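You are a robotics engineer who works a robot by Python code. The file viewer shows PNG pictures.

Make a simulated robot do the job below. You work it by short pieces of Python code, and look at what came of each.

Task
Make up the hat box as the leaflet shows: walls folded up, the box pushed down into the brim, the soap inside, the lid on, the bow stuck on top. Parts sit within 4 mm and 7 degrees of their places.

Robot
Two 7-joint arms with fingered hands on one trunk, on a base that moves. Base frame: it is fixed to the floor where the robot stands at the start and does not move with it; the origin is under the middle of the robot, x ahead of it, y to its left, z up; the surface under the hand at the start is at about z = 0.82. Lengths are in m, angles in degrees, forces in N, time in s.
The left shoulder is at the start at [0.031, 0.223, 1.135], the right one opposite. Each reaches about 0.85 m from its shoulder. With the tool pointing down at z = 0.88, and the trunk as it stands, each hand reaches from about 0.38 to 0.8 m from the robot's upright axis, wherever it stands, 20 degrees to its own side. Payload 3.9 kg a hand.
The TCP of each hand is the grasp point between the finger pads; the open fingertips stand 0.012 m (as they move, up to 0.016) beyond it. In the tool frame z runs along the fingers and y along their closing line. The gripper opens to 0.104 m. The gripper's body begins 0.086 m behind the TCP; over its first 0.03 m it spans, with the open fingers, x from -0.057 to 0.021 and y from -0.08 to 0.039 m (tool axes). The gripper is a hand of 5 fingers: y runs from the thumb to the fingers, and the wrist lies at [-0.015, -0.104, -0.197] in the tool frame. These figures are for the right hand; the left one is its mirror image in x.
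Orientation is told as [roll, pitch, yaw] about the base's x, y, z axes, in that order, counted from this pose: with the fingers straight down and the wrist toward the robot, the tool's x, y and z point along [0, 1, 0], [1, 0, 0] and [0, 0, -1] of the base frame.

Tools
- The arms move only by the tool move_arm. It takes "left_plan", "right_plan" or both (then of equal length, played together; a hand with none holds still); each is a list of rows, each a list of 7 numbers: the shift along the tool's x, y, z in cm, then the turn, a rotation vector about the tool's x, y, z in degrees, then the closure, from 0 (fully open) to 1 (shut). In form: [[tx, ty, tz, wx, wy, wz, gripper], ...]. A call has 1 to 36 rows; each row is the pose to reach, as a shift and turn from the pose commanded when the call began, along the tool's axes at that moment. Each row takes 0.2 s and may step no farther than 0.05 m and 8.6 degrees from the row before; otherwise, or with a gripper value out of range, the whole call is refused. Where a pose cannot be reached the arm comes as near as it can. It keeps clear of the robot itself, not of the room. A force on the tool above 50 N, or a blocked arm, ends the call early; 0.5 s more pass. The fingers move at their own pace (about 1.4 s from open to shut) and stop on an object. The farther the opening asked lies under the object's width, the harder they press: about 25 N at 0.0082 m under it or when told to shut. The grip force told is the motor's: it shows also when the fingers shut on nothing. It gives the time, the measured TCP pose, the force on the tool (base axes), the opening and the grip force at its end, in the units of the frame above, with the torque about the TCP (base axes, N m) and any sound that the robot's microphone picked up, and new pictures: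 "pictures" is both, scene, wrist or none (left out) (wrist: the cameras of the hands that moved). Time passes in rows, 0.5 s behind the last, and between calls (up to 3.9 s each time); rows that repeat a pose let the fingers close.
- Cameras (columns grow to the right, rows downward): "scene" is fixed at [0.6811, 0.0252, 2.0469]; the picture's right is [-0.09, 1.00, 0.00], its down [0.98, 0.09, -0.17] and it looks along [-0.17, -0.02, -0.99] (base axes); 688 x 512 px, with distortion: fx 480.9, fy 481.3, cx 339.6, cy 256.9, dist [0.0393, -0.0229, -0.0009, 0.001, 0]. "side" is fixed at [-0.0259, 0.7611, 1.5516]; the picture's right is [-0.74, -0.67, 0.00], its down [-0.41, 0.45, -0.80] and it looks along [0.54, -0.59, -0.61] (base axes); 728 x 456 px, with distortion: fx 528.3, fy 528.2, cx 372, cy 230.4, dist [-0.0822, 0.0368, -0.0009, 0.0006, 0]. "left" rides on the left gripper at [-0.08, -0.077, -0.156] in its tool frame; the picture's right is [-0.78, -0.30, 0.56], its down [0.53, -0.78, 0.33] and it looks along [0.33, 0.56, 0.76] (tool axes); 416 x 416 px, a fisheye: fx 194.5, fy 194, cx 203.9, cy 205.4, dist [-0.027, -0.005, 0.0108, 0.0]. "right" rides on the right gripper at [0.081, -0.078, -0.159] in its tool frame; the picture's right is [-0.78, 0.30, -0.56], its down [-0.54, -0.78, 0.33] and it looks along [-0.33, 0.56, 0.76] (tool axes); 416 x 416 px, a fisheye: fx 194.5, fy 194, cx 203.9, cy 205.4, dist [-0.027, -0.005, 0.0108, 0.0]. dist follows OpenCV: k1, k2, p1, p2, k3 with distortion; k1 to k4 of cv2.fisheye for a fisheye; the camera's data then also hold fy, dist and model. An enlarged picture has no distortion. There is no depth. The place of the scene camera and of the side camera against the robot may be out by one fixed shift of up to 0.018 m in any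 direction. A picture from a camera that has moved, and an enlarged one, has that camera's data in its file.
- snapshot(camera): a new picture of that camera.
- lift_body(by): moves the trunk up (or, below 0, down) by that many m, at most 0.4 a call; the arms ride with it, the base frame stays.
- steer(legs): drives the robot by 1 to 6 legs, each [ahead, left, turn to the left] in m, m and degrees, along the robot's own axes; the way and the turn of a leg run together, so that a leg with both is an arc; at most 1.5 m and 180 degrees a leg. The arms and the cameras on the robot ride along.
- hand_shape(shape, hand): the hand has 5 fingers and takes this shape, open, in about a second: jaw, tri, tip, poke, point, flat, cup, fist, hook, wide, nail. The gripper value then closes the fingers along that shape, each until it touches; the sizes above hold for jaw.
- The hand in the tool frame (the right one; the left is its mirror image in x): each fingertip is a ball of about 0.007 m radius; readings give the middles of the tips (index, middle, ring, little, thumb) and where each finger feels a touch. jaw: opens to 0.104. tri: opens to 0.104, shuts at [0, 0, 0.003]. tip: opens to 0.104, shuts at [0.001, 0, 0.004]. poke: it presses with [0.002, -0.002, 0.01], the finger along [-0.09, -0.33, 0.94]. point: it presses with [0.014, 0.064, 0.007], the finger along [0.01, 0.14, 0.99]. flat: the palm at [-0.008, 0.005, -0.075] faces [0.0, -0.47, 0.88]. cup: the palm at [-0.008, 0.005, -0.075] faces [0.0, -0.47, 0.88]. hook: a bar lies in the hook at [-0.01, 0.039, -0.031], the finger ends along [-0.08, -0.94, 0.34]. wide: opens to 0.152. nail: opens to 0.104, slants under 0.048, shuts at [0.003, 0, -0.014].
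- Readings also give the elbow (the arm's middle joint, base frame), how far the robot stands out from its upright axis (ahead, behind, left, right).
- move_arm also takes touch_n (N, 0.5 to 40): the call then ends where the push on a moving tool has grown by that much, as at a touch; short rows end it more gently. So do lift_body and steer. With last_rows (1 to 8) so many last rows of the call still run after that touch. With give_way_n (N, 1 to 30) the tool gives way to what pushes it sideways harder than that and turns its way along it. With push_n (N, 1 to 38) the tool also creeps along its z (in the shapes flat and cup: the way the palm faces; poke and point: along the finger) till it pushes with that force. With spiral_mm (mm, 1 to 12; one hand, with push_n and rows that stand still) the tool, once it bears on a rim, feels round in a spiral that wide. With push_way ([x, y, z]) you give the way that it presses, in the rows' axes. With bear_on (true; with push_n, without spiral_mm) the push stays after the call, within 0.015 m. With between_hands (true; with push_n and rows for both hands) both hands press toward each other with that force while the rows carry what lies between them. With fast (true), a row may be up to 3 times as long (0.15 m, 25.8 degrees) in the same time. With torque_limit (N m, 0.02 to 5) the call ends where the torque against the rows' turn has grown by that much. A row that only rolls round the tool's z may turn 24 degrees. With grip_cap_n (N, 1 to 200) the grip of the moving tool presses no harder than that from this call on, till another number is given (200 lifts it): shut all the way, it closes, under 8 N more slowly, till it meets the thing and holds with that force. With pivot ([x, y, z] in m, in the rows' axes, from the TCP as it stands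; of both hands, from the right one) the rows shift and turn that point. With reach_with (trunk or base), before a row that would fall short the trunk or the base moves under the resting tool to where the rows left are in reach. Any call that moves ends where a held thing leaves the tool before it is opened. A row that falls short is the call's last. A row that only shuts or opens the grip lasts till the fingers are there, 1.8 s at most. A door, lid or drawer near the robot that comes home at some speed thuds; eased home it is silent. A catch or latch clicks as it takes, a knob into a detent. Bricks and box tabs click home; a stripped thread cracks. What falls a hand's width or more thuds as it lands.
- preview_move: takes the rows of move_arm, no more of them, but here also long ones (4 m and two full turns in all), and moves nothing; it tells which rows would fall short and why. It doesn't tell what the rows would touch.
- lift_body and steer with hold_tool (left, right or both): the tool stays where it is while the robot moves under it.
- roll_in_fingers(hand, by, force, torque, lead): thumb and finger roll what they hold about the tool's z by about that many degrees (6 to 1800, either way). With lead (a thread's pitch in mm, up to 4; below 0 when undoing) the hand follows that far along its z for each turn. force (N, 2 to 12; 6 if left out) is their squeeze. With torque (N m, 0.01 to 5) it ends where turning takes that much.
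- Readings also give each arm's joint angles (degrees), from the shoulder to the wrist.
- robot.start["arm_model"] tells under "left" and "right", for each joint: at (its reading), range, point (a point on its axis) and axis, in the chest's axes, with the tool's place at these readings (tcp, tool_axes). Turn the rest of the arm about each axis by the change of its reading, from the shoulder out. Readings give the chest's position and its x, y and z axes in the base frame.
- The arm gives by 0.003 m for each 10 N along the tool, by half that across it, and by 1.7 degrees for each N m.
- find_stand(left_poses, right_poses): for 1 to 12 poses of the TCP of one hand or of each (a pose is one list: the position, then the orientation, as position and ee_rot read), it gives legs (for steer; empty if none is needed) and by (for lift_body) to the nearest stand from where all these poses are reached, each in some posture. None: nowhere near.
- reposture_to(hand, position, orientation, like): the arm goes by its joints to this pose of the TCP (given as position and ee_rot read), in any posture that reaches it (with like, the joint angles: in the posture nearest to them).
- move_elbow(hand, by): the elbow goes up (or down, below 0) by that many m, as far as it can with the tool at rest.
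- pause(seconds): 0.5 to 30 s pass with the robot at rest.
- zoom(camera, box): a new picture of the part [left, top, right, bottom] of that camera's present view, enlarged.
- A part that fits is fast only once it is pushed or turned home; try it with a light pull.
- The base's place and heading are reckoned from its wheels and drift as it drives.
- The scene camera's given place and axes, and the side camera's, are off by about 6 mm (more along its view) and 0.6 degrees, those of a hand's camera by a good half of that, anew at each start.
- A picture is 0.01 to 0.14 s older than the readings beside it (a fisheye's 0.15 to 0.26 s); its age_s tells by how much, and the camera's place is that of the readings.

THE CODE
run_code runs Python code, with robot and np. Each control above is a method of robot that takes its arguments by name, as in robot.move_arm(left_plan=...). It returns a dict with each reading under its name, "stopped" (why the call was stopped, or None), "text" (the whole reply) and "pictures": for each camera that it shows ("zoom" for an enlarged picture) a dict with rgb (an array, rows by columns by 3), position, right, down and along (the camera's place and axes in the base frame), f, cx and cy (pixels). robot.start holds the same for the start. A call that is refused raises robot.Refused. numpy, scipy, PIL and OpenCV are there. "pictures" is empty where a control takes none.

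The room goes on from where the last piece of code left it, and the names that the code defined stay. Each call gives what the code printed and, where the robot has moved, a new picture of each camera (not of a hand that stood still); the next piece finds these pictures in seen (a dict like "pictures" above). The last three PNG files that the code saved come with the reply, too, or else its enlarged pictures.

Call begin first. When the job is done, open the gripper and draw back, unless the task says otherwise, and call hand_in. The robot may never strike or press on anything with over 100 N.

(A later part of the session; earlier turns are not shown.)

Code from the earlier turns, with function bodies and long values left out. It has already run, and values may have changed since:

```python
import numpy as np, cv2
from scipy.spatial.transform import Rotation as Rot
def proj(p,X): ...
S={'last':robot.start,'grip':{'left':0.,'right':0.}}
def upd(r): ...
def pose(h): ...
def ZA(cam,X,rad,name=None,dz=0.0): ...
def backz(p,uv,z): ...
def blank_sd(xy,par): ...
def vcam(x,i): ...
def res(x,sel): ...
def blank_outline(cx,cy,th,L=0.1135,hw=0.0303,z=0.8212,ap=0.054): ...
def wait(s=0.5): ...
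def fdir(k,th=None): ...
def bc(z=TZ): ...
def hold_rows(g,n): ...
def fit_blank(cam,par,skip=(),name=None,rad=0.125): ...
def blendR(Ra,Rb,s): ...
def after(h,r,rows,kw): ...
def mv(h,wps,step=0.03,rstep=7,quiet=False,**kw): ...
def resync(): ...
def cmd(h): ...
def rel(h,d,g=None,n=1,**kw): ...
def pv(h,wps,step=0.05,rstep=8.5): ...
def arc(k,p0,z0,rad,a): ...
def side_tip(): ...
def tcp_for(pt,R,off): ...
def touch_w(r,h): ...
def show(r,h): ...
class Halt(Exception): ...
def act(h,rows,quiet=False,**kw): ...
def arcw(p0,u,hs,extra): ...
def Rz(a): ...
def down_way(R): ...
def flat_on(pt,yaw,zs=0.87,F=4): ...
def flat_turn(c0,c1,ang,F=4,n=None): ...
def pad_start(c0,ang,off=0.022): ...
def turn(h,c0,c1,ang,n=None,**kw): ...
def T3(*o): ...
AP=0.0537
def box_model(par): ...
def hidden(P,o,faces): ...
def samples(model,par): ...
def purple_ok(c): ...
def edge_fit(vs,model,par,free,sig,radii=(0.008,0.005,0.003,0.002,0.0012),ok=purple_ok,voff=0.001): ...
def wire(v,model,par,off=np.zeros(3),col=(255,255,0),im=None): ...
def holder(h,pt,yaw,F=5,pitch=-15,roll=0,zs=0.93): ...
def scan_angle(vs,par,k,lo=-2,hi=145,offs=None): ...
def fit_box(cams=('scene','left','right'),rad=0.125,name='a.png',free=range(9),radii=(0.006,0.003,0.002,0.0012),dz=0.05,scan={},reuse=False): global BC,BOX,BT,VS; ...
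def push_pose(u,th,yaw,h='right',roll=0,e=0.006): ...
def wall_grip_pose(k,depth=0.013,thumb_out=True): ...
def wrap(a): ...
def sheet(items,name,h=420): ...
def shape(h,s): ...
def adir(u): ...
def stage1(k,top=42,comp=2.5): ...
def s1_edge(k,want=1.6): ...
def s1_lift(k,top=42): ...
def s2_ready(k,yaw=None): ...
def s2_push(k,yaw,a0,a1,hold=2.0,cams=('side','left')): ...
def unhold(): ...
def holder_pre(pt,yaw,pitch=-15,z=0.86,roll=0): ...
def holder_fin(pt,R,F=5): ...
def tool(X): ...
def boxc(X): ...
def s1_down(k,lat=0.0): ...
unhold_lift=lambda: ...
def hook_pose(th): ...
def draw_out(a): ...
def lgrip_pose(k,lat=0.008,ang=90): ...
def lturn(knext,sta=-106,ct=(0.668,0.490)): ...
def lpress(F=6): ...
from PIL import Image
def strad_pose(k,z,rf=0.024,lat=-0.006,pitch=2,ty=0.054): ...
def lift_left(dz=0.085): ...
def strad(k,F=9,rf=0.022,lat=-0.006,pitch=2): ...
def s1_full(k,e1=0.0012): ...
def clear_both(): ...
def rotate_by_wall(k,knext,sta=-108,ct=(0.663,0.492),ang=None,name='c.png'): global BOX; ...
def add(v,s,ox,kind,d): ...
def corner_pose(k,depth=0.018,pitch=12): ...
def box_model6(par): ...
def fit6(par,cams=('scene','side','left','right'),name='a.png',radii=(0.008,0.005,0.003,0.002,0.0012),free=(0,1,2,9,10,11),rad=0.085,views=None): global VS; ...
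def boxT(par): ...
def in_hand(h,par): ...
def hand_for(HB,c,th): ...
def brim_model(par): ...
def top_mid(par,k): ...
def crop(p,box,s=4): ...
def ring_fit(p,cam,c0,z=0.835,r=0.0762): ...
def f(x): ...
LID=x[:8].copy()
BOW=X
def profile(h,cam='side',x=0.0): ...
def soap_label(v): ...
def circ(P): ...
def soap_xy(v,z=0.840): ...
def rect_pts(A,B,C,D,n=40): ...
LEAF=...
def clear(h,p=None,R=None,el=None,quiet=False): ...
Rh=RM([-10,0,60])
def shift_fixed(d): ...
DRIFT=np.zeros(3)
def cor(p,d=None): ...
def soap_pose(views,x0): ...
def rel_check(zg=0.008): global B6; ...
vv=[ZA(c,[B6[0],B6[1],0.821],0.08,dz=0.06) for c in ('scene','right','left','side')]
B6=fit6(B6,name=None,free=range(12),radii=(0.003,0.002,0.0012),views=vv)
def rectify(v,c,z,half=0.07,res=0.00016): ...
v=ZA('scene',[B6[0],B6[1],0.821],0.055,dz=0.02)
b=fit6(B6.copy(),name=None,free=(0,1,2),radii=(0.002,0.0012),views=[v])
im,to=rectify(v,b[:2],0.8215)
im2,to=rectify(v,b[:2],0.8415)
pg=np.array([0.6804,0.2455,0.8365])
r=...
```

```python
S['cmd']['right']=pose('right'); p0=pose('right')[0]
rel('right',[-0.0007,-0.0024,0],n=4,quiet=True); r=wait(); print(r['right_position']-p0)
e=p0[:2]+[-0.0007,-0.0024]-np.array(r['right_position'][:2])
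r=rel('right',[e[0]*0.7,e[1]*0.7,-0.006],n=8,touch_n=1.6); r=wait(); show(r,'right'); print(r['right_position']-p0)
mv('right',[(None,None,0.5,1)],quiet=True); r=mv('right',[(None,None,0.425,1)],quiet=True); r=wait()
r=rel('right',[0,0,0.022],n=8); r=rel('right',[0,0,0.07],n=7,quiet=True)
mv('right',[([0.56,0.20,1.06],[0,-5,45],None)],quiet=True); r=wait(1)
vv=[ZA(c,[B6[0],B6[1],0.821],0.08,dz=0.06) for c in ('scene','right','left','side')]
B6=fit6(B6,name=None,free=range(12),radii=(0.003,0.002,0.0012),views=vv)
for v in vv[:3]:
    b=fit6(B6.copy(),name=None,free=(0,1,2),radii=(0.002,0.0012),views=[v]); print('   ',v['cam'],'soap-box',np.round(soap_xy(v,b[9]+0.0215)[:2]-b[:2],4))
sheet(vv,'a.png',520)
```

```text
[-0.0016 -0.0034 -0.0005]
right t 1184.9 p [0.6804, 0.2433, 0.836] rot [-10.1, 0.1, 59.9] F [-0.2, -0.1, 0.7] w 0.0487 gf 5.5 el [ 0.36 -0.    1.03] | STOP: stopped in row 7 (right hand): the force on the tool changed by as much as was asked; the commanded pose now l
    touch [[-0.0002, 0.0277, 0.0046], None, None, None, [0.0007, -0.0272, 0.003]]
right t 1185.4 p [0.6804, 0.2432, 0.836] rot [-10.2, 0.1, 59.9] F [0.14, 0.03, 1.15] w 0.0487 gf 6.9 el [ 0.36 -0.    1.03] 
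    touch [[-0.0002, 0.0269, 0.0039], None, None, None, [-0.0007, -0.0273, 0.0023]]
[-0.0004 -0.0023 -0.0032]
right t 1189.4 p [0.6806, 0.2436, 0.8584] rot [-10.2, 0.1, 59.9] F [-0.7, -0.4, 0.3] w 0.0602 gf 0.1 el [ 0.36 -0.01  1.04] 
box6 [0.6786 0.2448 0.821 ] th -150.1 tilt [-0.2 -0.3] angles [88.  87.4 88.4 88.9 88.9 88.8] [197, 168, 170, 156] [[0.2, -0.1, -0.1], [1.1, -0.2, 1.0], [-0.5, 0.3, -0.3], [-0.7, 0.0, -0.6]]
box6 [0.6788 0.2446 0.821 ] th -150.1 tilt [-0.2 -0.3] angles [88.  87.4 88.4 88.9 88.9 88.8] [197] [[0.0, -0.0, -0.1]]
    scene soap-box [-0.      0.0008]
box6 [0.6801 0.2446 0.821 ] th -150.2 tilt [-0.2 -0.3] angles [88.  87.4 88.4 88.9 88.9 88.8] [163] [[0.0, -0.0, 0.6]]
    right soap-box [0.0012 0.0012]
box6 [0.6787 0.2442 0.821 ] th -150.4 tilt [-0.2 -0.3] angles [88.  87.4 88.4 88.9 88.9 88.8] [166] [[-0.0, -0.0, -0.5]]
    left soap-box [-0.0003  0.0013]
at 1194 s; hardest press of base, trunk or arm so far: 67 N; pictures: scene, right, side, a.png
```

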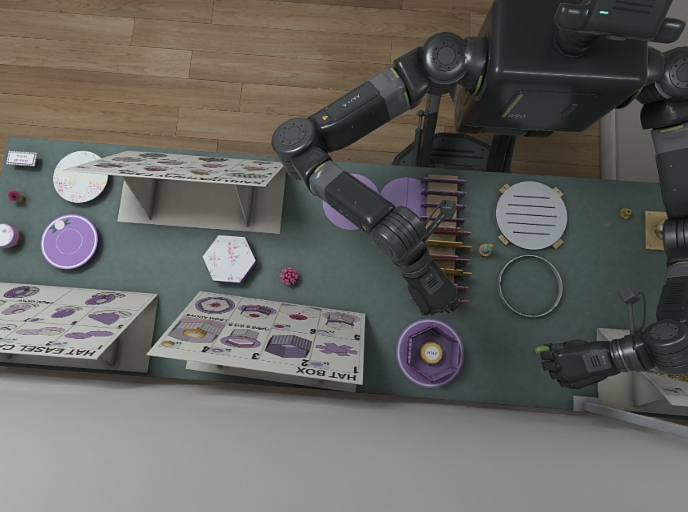

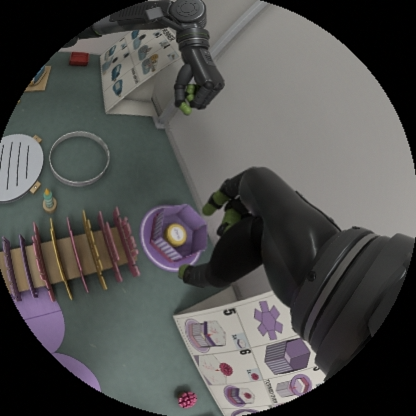

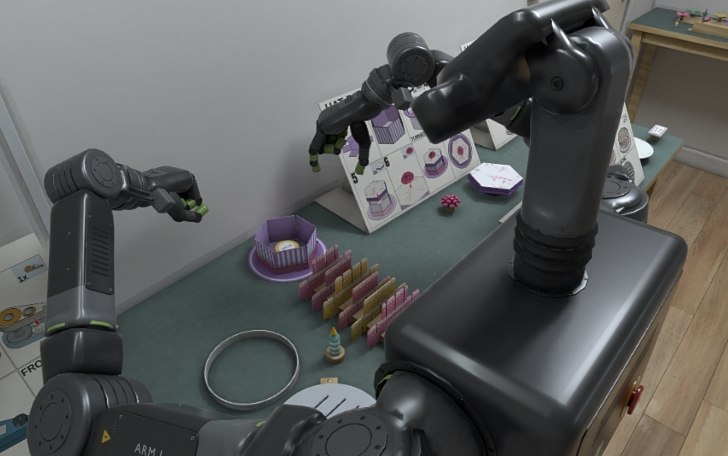

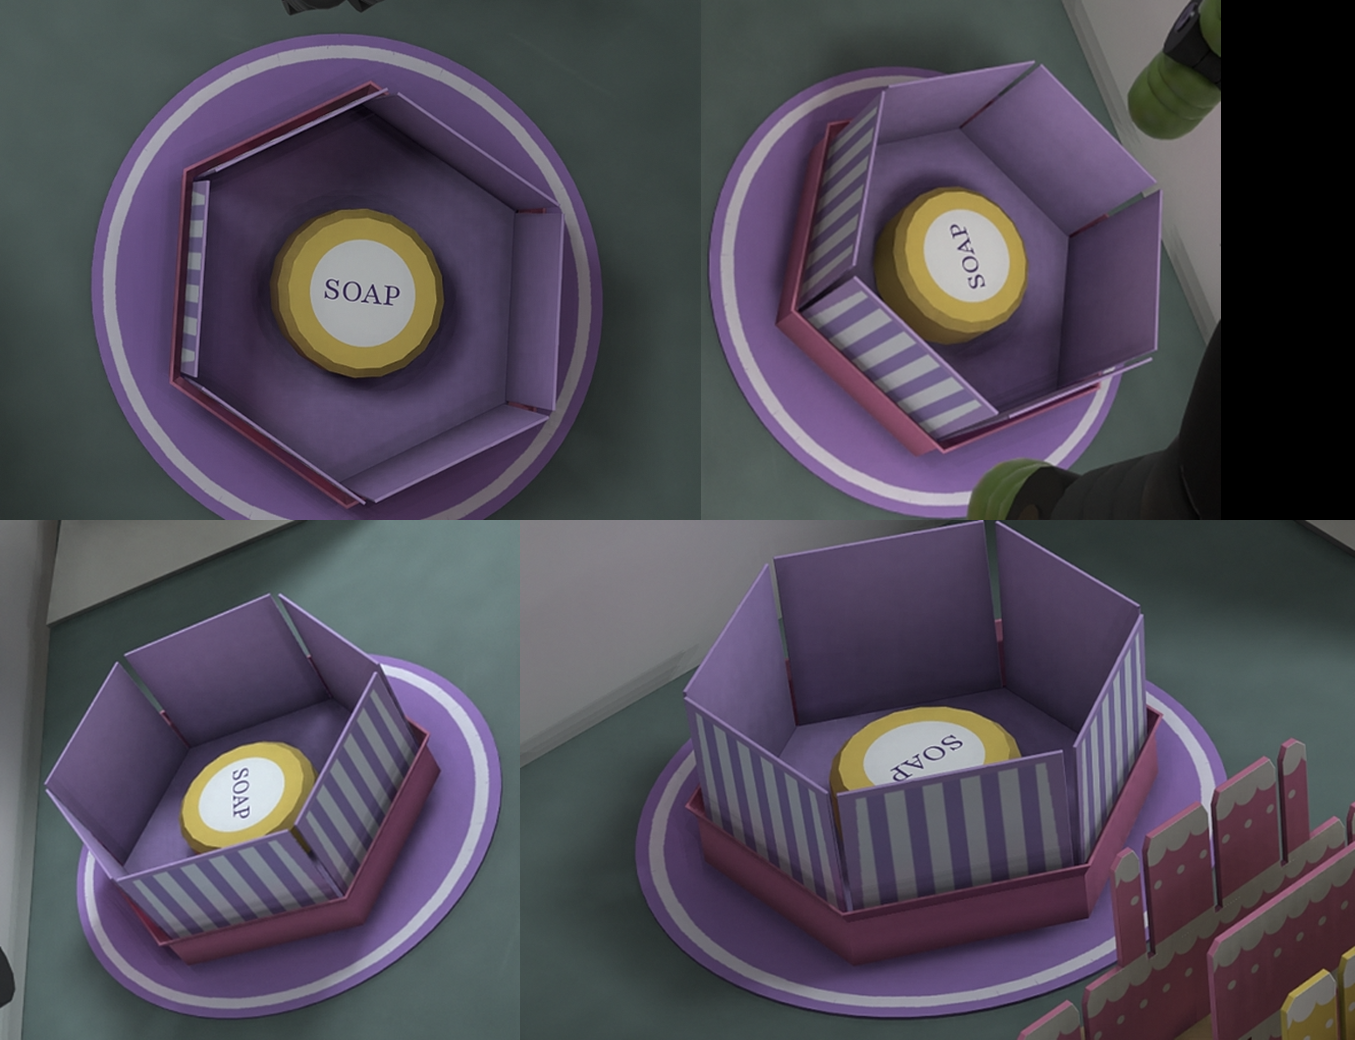

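```python
import inspect
print(LID,BOW,B6,DRIFT)
print(LEAF)
s=robot.snapshot(camera='scene'); s2=robot.snapshot(camera='side')
from PIL import Image
Image.fromarray(s['pictures']['scene']['rgb']).resize((1376,1024)).save('/tmp/a.png')
Image.fromarray(s2['pictures']['side']['rgb']).resize((1456,912)).save('/tmp/b.png')
```

```text
[ 0.4945 -0.2621  0.0119  0.0653  0.8591  0.0678  0.8439  0.8489] [ 0.5223 -0.1124  0.8492] [ 0.6786  0.2448 -8.9025  1.5353  1.5259  1.543   1.5513  1.5515  1.5495  0.821  -0.0032 -0.0051] [ 0.0005 -0.0066  0.    ]
{'cake': array([[ 0.225 , -0.154 ,  0.82  ],
       [ 0.2288, -0.154 ,  0.8269],
       [ 0.2327, -0.1541,  0.8337],
       ...,
       [ 0.3704, -0.5731,  1.0743],
       [ 0.3742, -0.5731,  1.0811],
       [ 0.378 , -0.573 ,  1.088 ]], shape=(1600, 3)), 'hat': array([[ 0.594 ,  0.088 ,  0.82  ],
       [ 0.5979,  0.0878,  0.8269],
       [ 0.6018,  0.0876,  0.8338],
       ...,
       [ 0.7177, -0.3382,  1.0762],
       [ 0.7213, -0.3381,  1.0831],
       [ 0.725 , -0.338 ,  1.09  ]], shape=(1600, 3)), 'easel': array([[ 0.593 , -0.439 ,  0.82  ],
       [ 0.597 , -0.4389,  0.8269],
       [ 0.601 , -0.4388,  0.8338],
       ...,
       [ 0.7371, -0.87  ,  1.0762],
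       [ 0.741 , -0.87  ,  1.0831],
       [ 0.745 , -0.87  ,  1.09  ]], shape=(1600, 3))}
at 1194 s; hardest press of base, trunk or arm so far: 67 N; pictures: a.png, b.png
```

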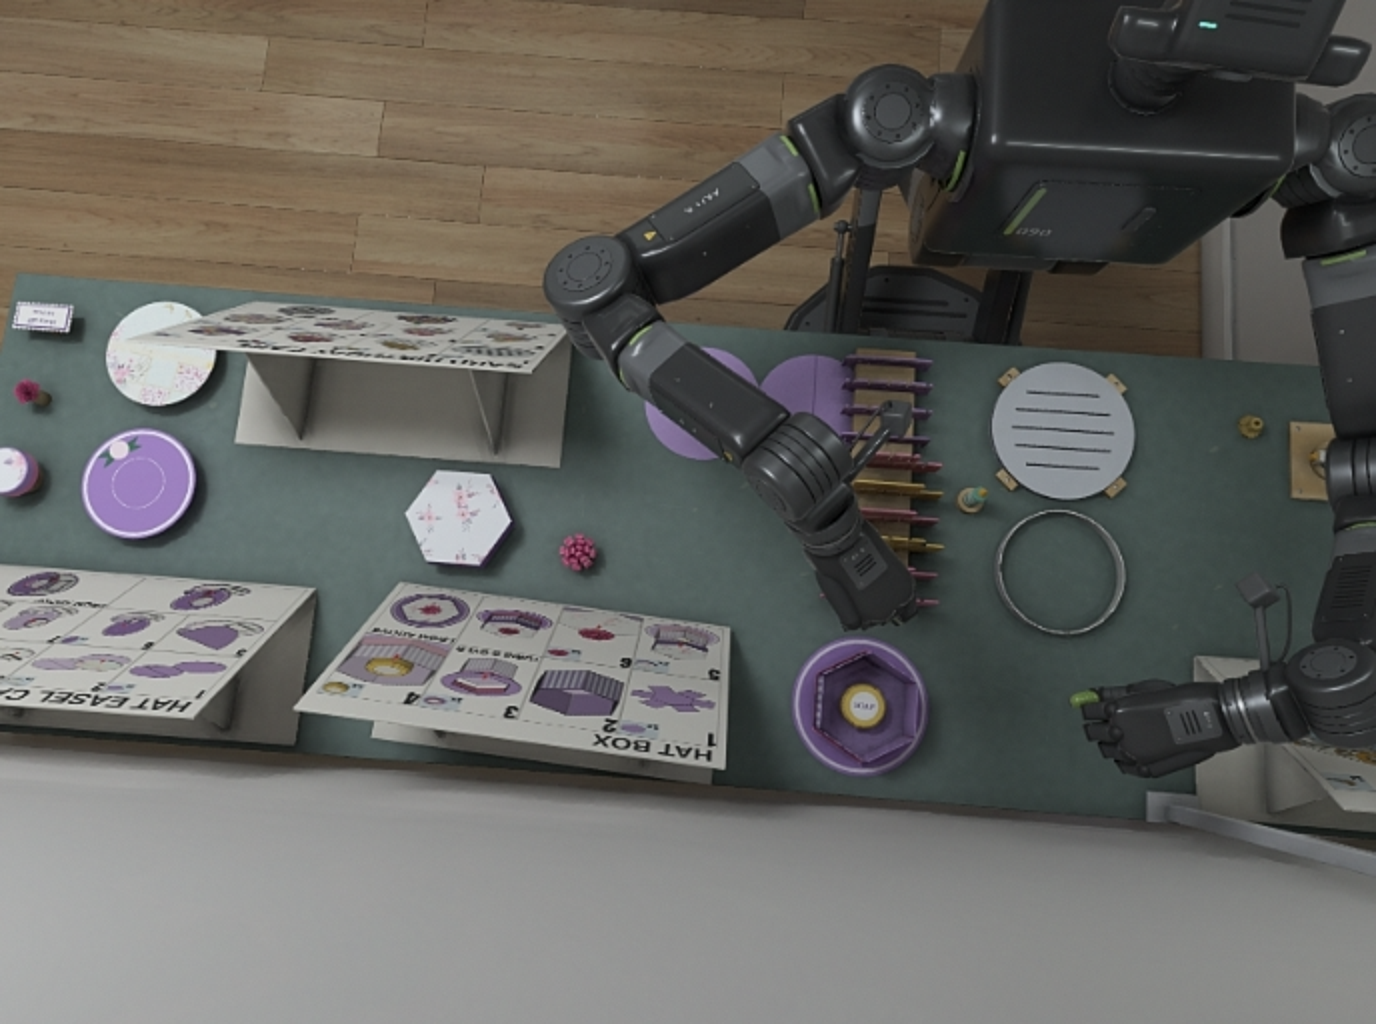

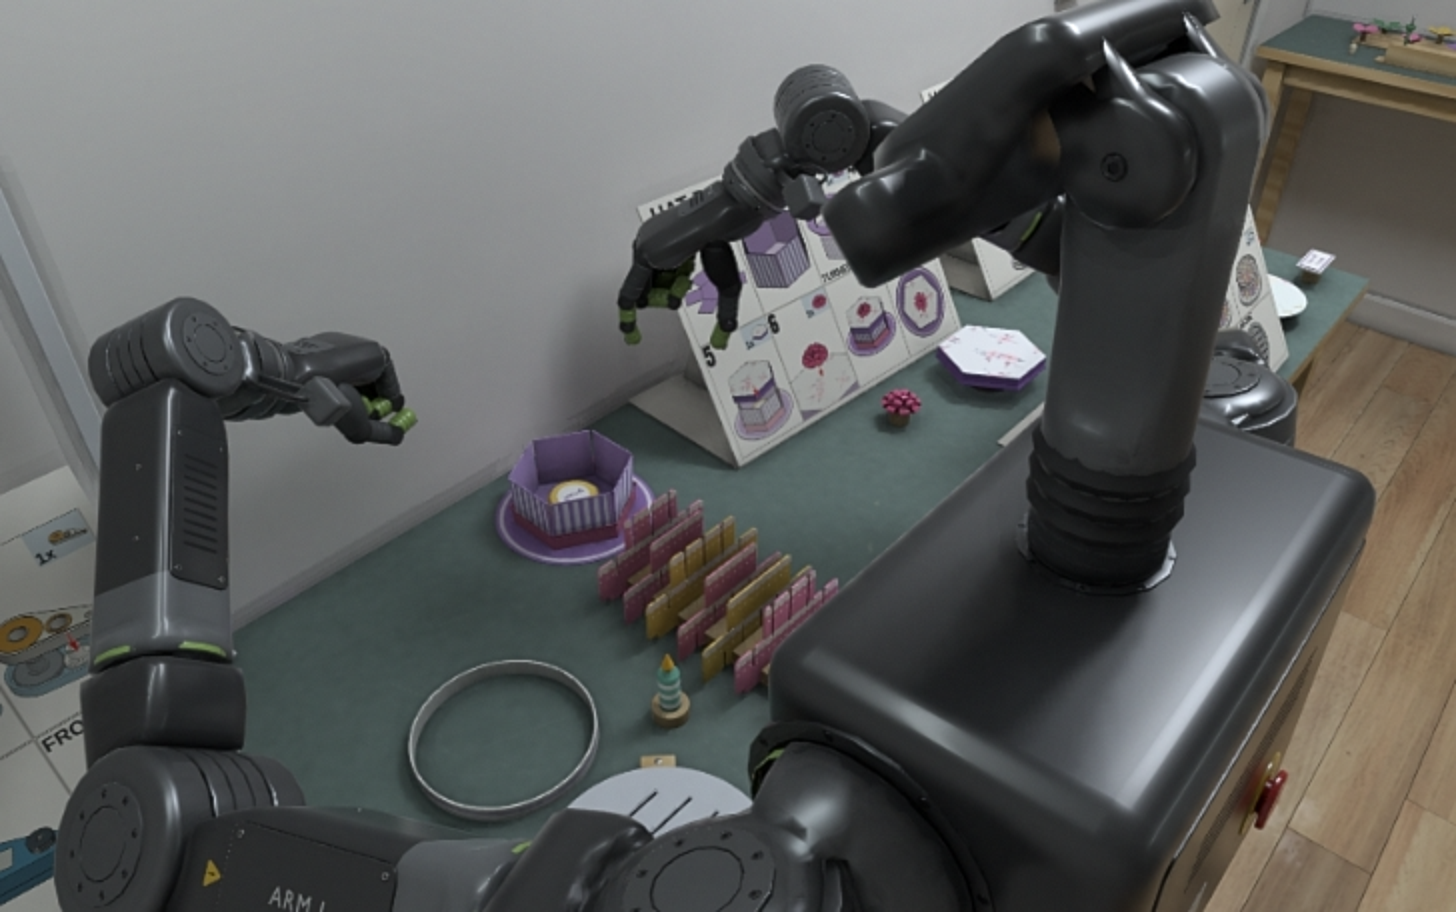

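```python
z=robot.zoom(camera='scene',box=[185,285,375,345])
Image.fromarray(z['pictures']['zoom']['rgb']).rotate(180).save('/tmp/a.png')
z=robot.zoom(camera='side',box=[345,115,495,235])
Image.fromarray(z['pictures']['zoom']['rgb']).save('/tmp/b.png')
z=robot.zoom(camera='side',box=[430,150,530,225])
Image.fromarray(z['pictures']['zoom']['rgb']).save('/tmp/c.png')
```

```text
at 1194 s; hardest press of base, trunk or arm so far: 67 N; pictures: a.png, b.png, c.png
```

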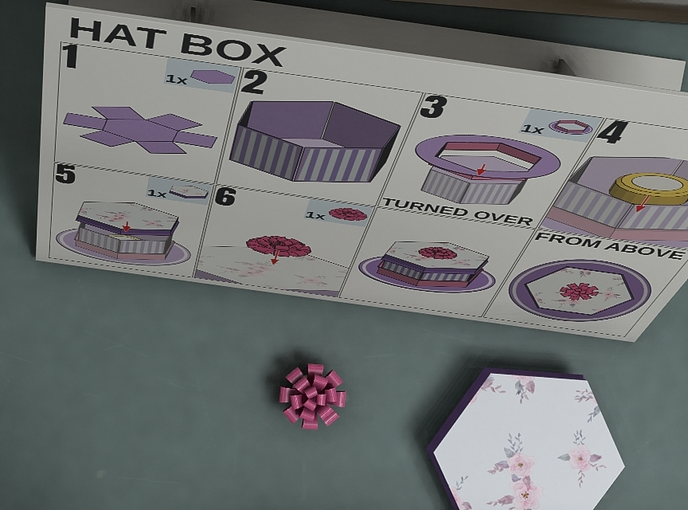

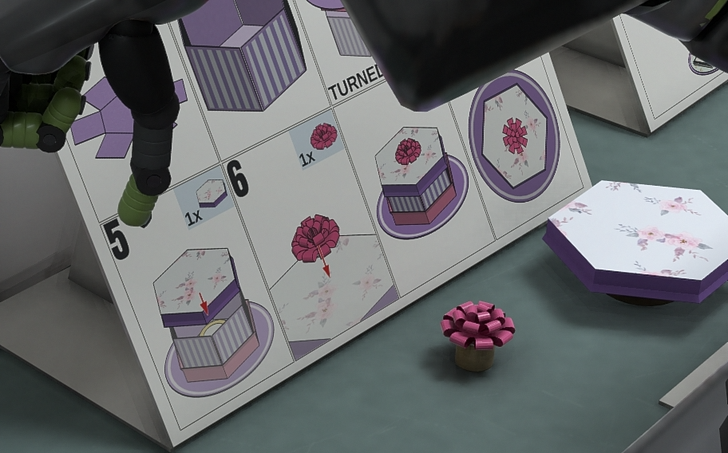

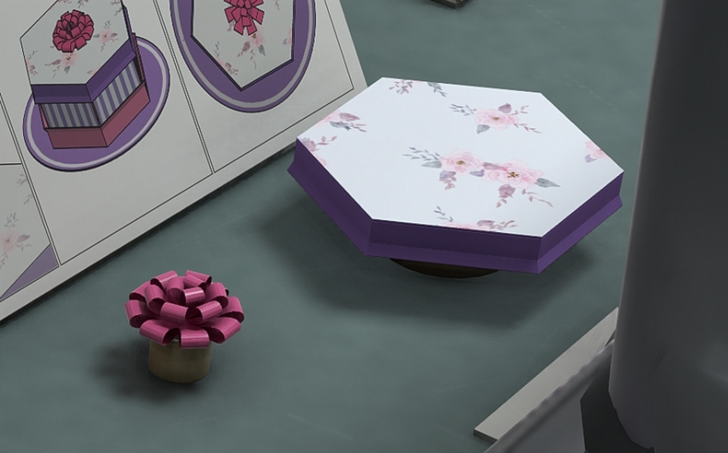

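```python
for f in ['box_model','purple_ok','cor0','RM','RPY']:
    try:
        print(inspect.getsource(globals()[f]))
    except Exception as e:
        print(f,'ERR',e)
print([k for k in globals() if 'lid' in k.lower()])
r=wait(0.5); print(r['text'])
```

```text
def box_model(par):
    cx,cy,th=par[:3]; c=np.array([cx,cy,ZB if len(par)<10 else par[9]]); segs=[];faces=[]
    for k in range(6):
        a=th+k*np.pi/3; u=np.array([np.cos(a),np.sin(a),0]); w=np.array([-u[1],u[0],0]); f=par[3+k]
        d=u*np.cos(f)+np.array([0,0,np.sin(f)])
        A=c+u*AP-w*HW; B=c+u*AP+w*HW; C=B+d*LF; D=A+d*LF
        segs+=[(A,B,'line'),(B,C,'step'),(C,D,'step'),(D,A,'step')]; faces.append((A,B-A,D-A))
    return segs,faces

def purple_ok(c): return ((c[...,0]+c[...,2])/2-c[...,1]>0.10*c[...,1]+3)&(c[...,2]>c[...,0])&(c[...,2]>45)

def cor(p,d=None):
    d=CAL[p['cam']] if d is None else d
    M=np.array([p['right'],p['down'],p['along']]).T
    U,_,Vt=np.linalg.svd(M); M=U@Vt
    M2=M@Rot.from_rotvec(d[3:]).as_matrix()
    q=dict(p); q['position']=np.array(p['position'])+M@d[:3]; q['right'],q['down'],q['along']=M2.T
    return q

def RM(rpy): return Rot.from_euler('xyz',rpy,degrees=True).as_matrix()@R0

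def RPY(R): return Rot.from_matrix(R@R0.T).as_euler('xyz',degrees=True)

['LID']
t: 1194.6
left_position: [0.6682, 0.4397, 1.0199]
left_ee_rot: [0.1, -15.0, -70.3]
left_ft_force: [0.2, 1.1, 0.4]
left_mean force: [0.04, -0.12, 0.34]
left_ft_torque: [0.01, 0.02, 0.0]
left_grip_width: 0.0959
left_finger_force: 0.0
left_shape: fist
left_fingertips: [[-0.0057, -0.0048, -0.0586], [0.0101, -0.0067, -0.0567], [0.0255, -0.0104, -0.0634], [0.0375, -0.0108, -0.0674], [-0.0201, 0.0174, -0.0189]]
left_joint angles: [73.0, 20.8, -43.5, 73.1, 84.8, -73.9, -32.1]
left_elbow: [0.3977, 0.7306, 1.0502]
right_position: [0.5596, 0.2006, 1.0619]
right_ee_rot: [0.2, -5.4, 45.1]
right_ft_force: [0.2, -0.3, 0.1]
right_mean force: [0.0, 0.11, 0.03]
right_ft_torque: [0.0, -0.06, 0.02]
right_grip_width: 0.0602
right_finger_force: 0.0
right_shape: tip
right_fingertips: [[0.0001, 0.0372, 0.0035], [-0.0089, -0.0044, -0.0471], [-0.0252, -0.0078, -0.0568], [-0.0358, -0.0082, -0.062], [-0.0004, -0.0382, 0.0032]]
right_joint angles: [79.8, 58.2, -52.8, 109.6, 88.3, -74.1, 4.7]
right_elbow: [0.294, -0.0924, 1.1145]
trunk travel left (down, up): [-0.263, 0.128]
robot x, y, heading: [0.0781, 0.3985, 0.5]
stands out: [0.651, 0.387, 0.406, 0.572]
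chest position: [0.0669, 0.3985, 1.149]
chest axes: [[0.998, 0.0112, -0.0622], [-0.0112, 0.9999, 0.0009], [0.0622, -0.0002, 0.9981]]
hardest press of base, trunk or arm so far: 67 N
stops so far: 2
at 1195 s; hardest press of base, trunk or arm so far: 67 N; pictures: scene, side
```

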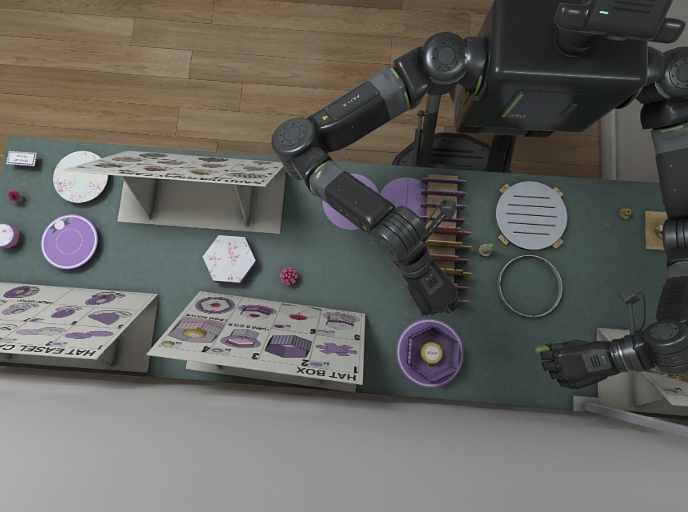

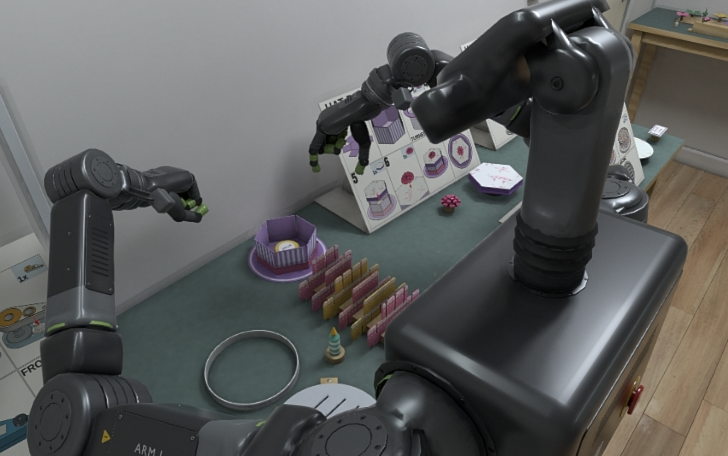

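```python
am=robot.start['arm_model']
for h in ('left','right'):
    print(h); 
    for k,v in am[h].items(): print('  ',k,v)
for poses in ([[0.495,-0.269,0.853,0,0,-59],[0.679,0.245,0.875,0,0,-30],[0.521,-0.118,0.845,0,0,-60]],
              [[0.495,-0.269,0.853,0,0,-119],[0.679,0.245,0.875,0,0,-30],[0.521,-0.118,0.845,0,0,-90]],
              [[0.495,-0.269,0.853,0,0,-119],[0.679,0.245,0.875,0,0,-90]]):
    print(robot.find_stand(left_poses=poses)['text'])
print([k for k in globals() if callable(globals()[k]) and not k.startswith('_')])
```

```text
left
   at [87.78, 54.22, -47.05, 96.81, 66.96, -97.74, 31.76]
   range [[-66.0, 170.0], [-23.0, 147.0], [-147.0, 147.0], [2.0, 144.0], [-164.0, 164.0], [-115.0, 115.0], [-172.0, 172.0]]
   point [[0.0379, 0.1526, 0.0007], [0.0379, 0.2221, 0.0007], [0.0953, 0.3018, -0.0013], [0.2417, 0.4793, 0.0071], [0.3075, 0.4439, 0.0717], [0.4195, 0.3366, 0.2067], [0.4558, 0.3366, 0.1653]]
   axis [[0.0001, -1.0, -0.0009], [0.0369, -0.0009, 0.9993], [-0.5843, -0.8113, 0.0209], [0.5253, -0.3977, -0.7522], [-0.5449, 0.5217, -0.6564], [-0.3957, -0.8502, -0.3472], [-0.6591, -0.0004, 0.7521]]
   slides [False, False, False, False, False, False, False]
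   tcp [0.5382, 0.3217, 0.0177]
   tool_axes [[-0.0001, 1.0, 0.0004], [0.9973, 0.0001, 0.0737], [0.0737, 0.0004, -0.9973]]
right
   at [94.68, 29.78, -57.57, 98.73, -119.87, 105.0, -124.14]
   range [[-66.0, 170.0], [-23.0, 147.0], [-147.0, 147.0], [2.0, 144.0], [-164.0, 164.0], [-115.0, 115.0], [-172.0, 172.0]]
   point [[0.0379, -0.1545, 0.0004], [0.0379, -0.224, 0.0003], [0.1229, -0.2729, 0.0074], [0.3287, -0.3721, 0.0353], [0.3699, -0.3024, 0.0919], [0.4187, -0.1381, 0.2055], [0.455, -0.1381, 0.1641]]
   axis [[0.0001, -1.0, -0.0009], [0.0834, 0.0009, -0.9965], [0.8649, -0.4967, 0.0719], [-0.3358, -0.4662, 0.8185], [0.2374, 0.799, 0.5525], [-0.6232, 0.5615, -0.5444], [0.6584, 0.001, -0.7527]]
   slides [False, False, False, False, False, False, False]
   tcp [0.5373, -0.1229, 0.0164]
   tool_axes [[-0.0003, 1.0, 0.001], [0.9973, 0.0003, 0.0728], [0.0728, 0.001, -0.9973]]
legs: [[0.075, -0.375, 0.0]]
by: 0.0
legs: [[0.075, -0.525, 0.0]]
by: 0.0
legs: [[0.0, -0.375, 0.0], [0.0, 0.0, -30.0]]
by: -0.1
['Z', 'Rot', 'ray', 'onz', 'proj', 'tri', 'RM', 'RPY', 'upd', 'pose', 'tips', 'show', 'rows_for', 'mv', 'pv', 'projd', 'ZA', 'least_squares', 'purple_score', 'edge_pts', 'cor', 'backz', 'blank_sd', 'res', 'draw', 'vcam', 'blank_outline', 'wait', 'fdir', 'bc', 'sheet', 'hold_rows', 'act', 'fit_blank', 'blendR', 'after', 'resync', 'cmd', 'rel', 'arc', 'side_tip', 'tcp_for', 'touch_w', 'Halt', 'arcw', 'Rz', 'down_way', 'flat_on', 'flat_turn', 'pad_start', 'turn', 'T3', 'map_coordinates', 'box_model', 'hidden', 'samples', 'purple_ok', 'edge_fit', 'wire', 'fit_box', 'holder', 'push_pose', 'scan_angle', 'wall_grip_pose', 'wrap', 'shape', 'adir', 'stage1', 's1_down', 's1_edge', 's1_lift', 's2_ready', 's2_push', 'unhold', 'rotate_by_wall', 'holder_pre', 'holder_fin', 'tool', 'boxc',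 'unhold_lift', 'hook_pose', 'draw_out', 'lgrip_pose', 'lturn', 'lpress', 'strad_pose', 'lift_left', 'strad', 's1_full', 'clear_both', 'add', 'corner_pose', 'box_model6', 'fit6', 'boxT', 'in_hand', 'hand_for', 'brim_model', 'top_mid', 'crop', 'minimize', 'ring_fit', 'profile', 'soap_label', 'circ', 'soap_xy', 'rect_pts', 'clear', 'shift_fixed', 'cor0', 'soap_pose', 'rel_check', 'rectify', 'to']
at 1195 s; hardest press of base, trunk or arm so far: 67 N; pictures: scene, side
```

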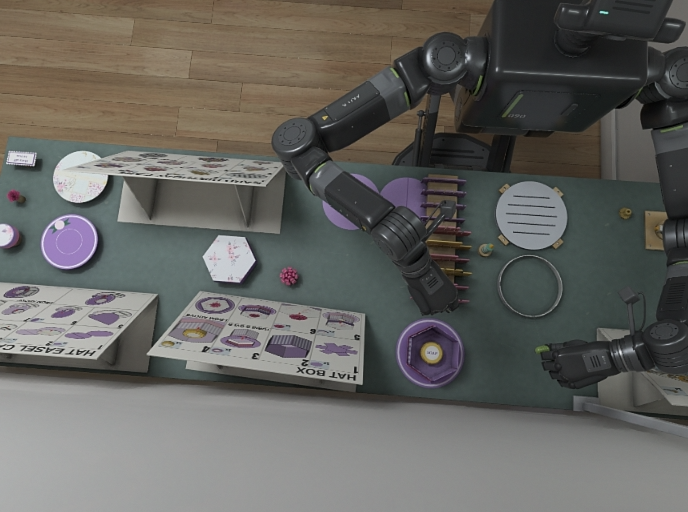

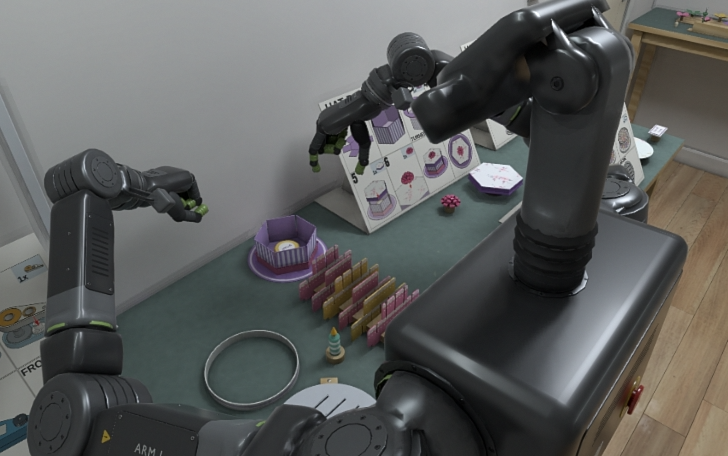

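```python
r=upd(robot.lift_body(by=0.08)); wait(0.5); resync(); show(S['last'],'left'); show(S['last'],'right')
pv('right',[([0.52,0.10,1.27],[0,-40,45],None)])
pv('left',[([0.52,0.40,1.10],[0,-10,-70],None)])
```

```text
left t 1196.6 p [0.6685, 0.439, 1.1004] rot [0.1, -15.0, -70.2] F [-0.1, -0.36, -0.06] w 0.0959 gf 0.0 el [0.39 0.7  1.12] 
right t 1196.6 p [0.5599, 0.1978, 1.14] rot [0.2, -5.4, 45.1] F [0.1, 0.17, -0.11] w 0.0602 gf 0.1 el [ 0.3  -0.07  1.16] 
every row is in reach
right fingertips at the last pose, as now bent (base frame): [[0.542, 0.124, 1.291], [0.503, 0.072, 1.304], [0.509, 0.055, 1.31], [0.513, 0.044, 1.314], [0.501, 0.083, 1.244]]
every row is in reach
left fingertips at the last pose, as now bent (base frame): [[0.509, 0.413, 1.156], [0.523, 0.42, 1.155], [0.536, 0.429, 1.16], [0.547, 0.433, 1.164], [0.506, 0.38, 1.121]]
at 1197 s; hardest press of base, trunk or arm so far: 67 N; pictures: scene, right, left, side
```

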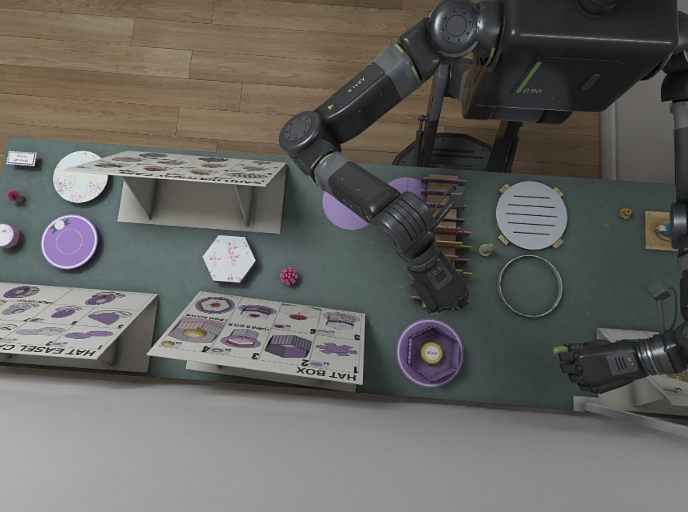

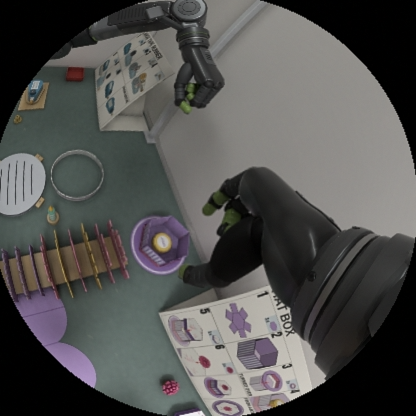

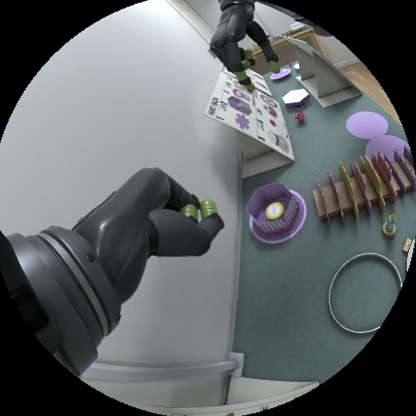

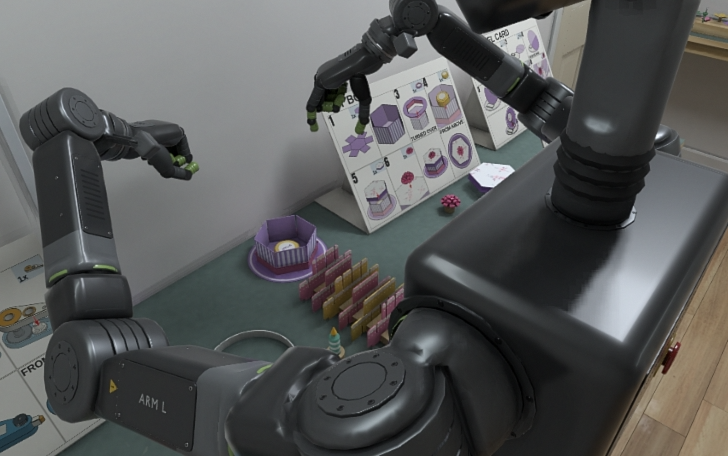

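```python
for k in LEAF: LEAF[k]=LEAF[k]+DRIFT
r=upd(robot.move_elbow(hand='right',by=0.08)); show(r,'right'); clear('right')
mv('right',[([0.56,0.17,1.22],[0,-20,45],None),([0.55,0.14,1.28],[0,-40,40],None)],step=0.025); clear('right')
mv('left',[([0.54,0.46,1.10],[0,-10,-70],None)],step=0.025); 
print(S['last']['right_joint angles'],S['last']['left_joint angles'],S['last']['chest position'])
```

```text
right t 1198.0 p [0.5609, 0.198, 1.1407] rot [0.1, -5.2, 45.2] F [-0.7, -0.1, 0.7] w 0.0602 gf 0.1 el [ 0.27 -0.1   1.23] 
right clear {'cam': (0.358, 'hat'), 'palm': (0.195, 'hat'), 'wrist': (0.295, 'hat'), 'fore': (0.138, 'cake'), 'elbow': (0.122, 'cake')}
right t 1200.5 p [0.5517, 0.1418, 1.2798] rot [-0.3, -39.8, 40.2] F [0.9, -0.2, -0.9] w 0.0602 gf 0.1 el [ 0.17 -0.14  1.24] 
right clear {'cam': (0.344, 'cake'), 'palm': (0.273, 'cake'), 'wrist': (0.263, 'cake'), 'fore': (0.189, 'cake'), 'elbow': (0.19, 'cake')}
left t 1202.2 p [0.5389, 0.4601, 1.0994] rot [0.0, -10.0, -69.9] F [-0.1, -0.7, 0.4] w 0.0959 gf 0.0 el [0.34 0.76 1.08] 
[83.7, 80.3, -56.4, 113.3, 107.1, -38.6, -6.7] [56.0, 25.0, -31.0, 103.6, 75.2, -88.3, -15.1] [0.0498, 0.3981, 1.2321]
at 1202 s; hardest press of base, trunk or arm so far: 67 N; pictures: scene, right, left, side
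```

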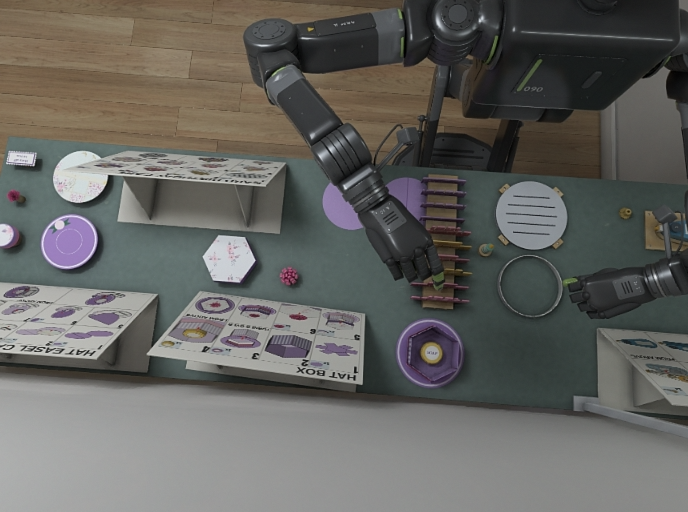

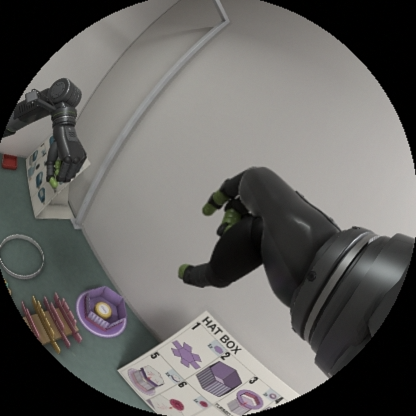

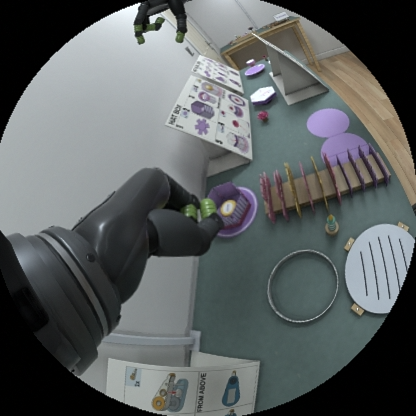

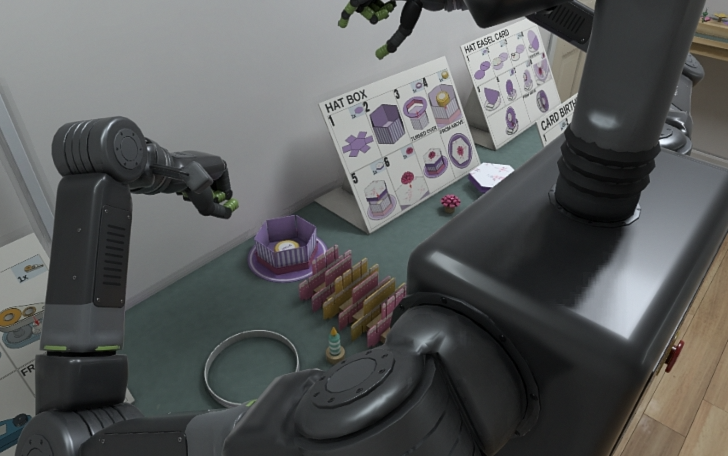

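```python
r=upd(robot.steer(legs=[[-0.004,-0.48,0]],touch_n=15)); print(r['stopped'],r['robot x, y, heading']); wait(0.8); resync()
show(S['last'],'left'); show(S['last'],'right'); clear('left'); clear('right')
print(robot.find_stand(left_poses=[[0.495,-0.269,0.853,0,0,-119],[0.495,-0.269,0.95,0,0,-119]])['text'])
print(robot.find_stand(left_poses=[[0.679,0.245,0.875,0,0,-30]])['text'])
pv('left',[([0.52,-0.15,1.0],[0,0,-100],None),([0.495,-0.269,0.93],[0,0,-119.3],None),([0.495,-0.269,0.853],[0,0,-119.3],None)])
```

```text
None [0.0776, -0.082, 0.5]
left t 1213.0 p [0.5369, -0.0211, 1.0985] rot [-0.2, -10.0, -70.1] F [-0.08, 0.07, 0.17] w 0.0959 gf 0.0 el [0.34 0.28 1.08] 
right t 1213.0 p [0.5475, -0.339, 1.2792] rot [-0.3, -39.7, 40.0] F [-0.16, 0.04, -0.44] w 0.0602 gf 0.0 el [ 0.16 -0.63  1.24] 
left clear {'cam': (0.238, 'cake'), 'palm': (0.161, 'hat'), 'wrist': (0.248, 'hat'), 'fore': (0.254, 'hat'), 'elbow': (0.33, 'hat')}
right clear {'cam': (0.235, 'cake'), 'palm': (0.227, 'cake'), 'wrist': (0.219, 'cake'), 'fore': (0.18, 'cake'), 'elbow': (0.196, 'cake')}
legs: [[0.075, -0.075, 0.0]]
by: 0.0
legs: [[0.075, 0.0, 0.0]]
by: 0.0
every row is in reach
left fingertips at the last pose, as now bent (base frame): [[0.493, -0.261, 0.912], [0.508, -0.267, 0.911], [0.522, -0.272, 0.917], [0.533, -0.278, 0.921], [0.469, -0.275, 0.873]]
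at 1213 s; hardest press of base, trunk or arm so far: 67 N; pictures: scene, right, left, side
```

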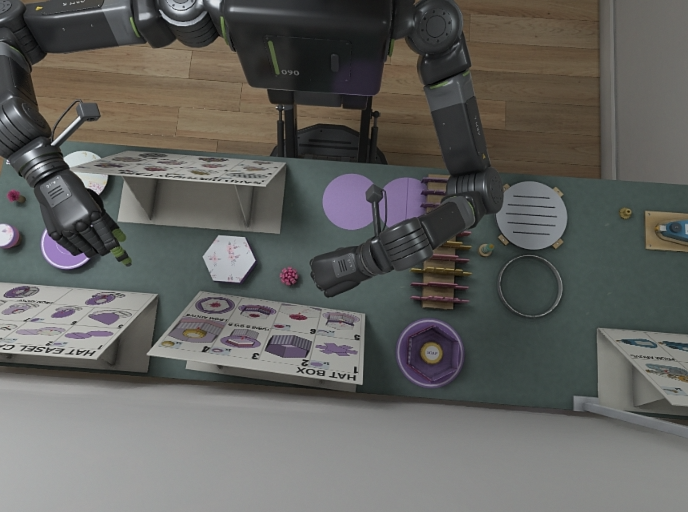

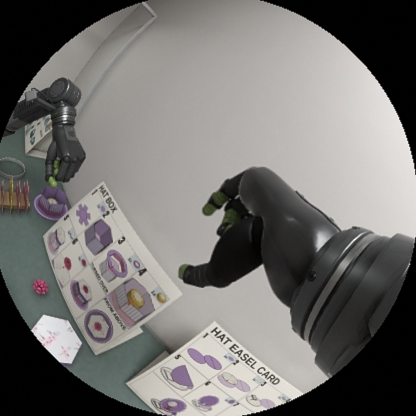

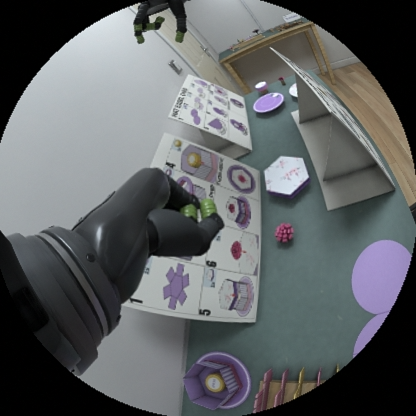

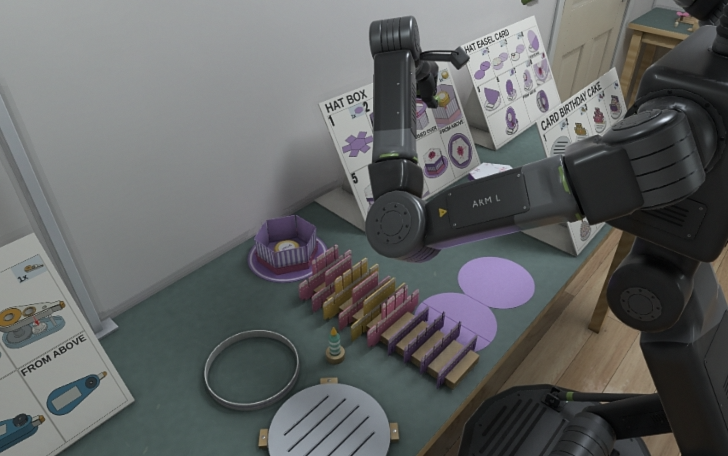

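```python
LRT,LRB,LH,LK=0.0653,0.0678,0.0152,0.0102
def lid_model(par):
    # par: cx,cy,th(face normal),ztop,rx,ry
    c=np.array([par[0],par[1],par[3]]); Q=Rot.from_rotvec([par[4],par[5],0]).as_matrix()
    V=lambda r,z,k: c+Q@np.array([r*np.cos(par[2]+np.pi/6+k*np.pi/3),r*np.sin(par[2]+np.pi/6+k*np.pi/3),z])
    segs=[];faces=[]
    for k in range(6):
        segs+=[(V(LRT,0,k),V(LRT,0,k+1),'step'),(V(LRB,-LH,k),V(LRB,-LH,k+1),'step')]
        faces.append((V(LRT*0.995,0,k),V(LRT*0.995,0,k+1)-V(LRT*0.995,0,k),V(LRT*0.995,-LH,k)-V(LRT*0.995,0,k)))
    for k in (0,2,4):
        o=V(0,-0.0003,0); faces.append((o,V(LRT*0.995,-0.0003,k)-o,V(LRT*0.995,-0.0003,k+2)-o))
    return segs,faces
def lid_ok(c): return (c.min(-1)>135)|(((c[...,0]+c[...,2])/2-c[...,1]>0.2*c[...,1]+4)&(c[...,2]>c[...,0]))
def fitlid(par,cams=('scene','left'),name='a.png',radii=(0.008,0.005,0.003,0.002,0.0012),free=(0,1,2),views=None,voff=0.001,quiet=False):
    global VL
    VL=views or [ZA(c,[par[0],par[1],par[3]-0.008],0.08,dz=0.01) for c in cams]
    sg=np.r_[0.01,0.01,0.15,0.01,0.2,0.2]; free=list(free)
    par,offs,n=edge_fit(VL,lid_model,par,free,sg[free],radii,ok=lid_ok,voff=voff)
    if not quiet: print('lid',[v['cam'] for v in VL],np.round(par[[0,1,3]],4),'th',np.round(np.degrees(par[2]),1),'tilt',np.round(np.degrees(par[4:6]),1),n,np.round(offs*1000,1).tolist())
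    if name: sheet([wire(v,lid_model,par,o) for v,o in zip(VL,offs)],name,520)
    return par
L6=np.array([0.495,-0.2687,0.0119,0.859,0,0])
vs=[ZA(c,[L6[0],L6[1],0.85],0.085,dz=0.01) for c in ('scene','left','right')]
ps=[fitlid(L6,views=[v],name=None) for v in vs]
sheet([wire(v,lid_model,p) for v,p in zip(vs,ps)],'a.png',520)
for c in ('scene','side','left'):
    fit6(B6,cams=(c,),name=None,free=(0,1,2))
```

```text
lid ['scene'] [ 0.4955 -0.2686  0.859 ] th 0.8 tilt [0. 0.] [67] [[0.0, 0.0, 0.2]]
lid ['left'] [ 0.4883 -0.2719  0.859 ] th 0.2 tilt [0. 0.] [68] [[-0.0, -0.0, 0.9]]
lid ['right'] [ 0.4915 -0.2703  0.859 ] th -0.5 tilt [0. 0.] [67] [[-0.0, -0.0, 0.6]]
box6 [0.6788 0.2445 0.821 ] th -150.1 tilt [-0.2 -0.3] angles [88.  87.4 88.4 88.9 88.9 88.8] [192] [[0.0, -0.0, -0.1]]
box6 [0.6771 0.2443 0.821 ] th -149.0 tilt [-0.2 -0.3] angles [88.  87.4 88.4 88.9 88.9 88.8] [143] [[-0.0, -0.0, -0.4]]
box6 [0.6755 0.2401 0.821 ] th -149.8 tilt [-0.2 -0.3] angles [88.  87.4 88.4 88.9 88.9 88.8] [158] [[-0.0, -0.0, -0.2]]
at 1213 s; hardest press of base, trunk or arm so far: 67 N; pictures: a.png
```

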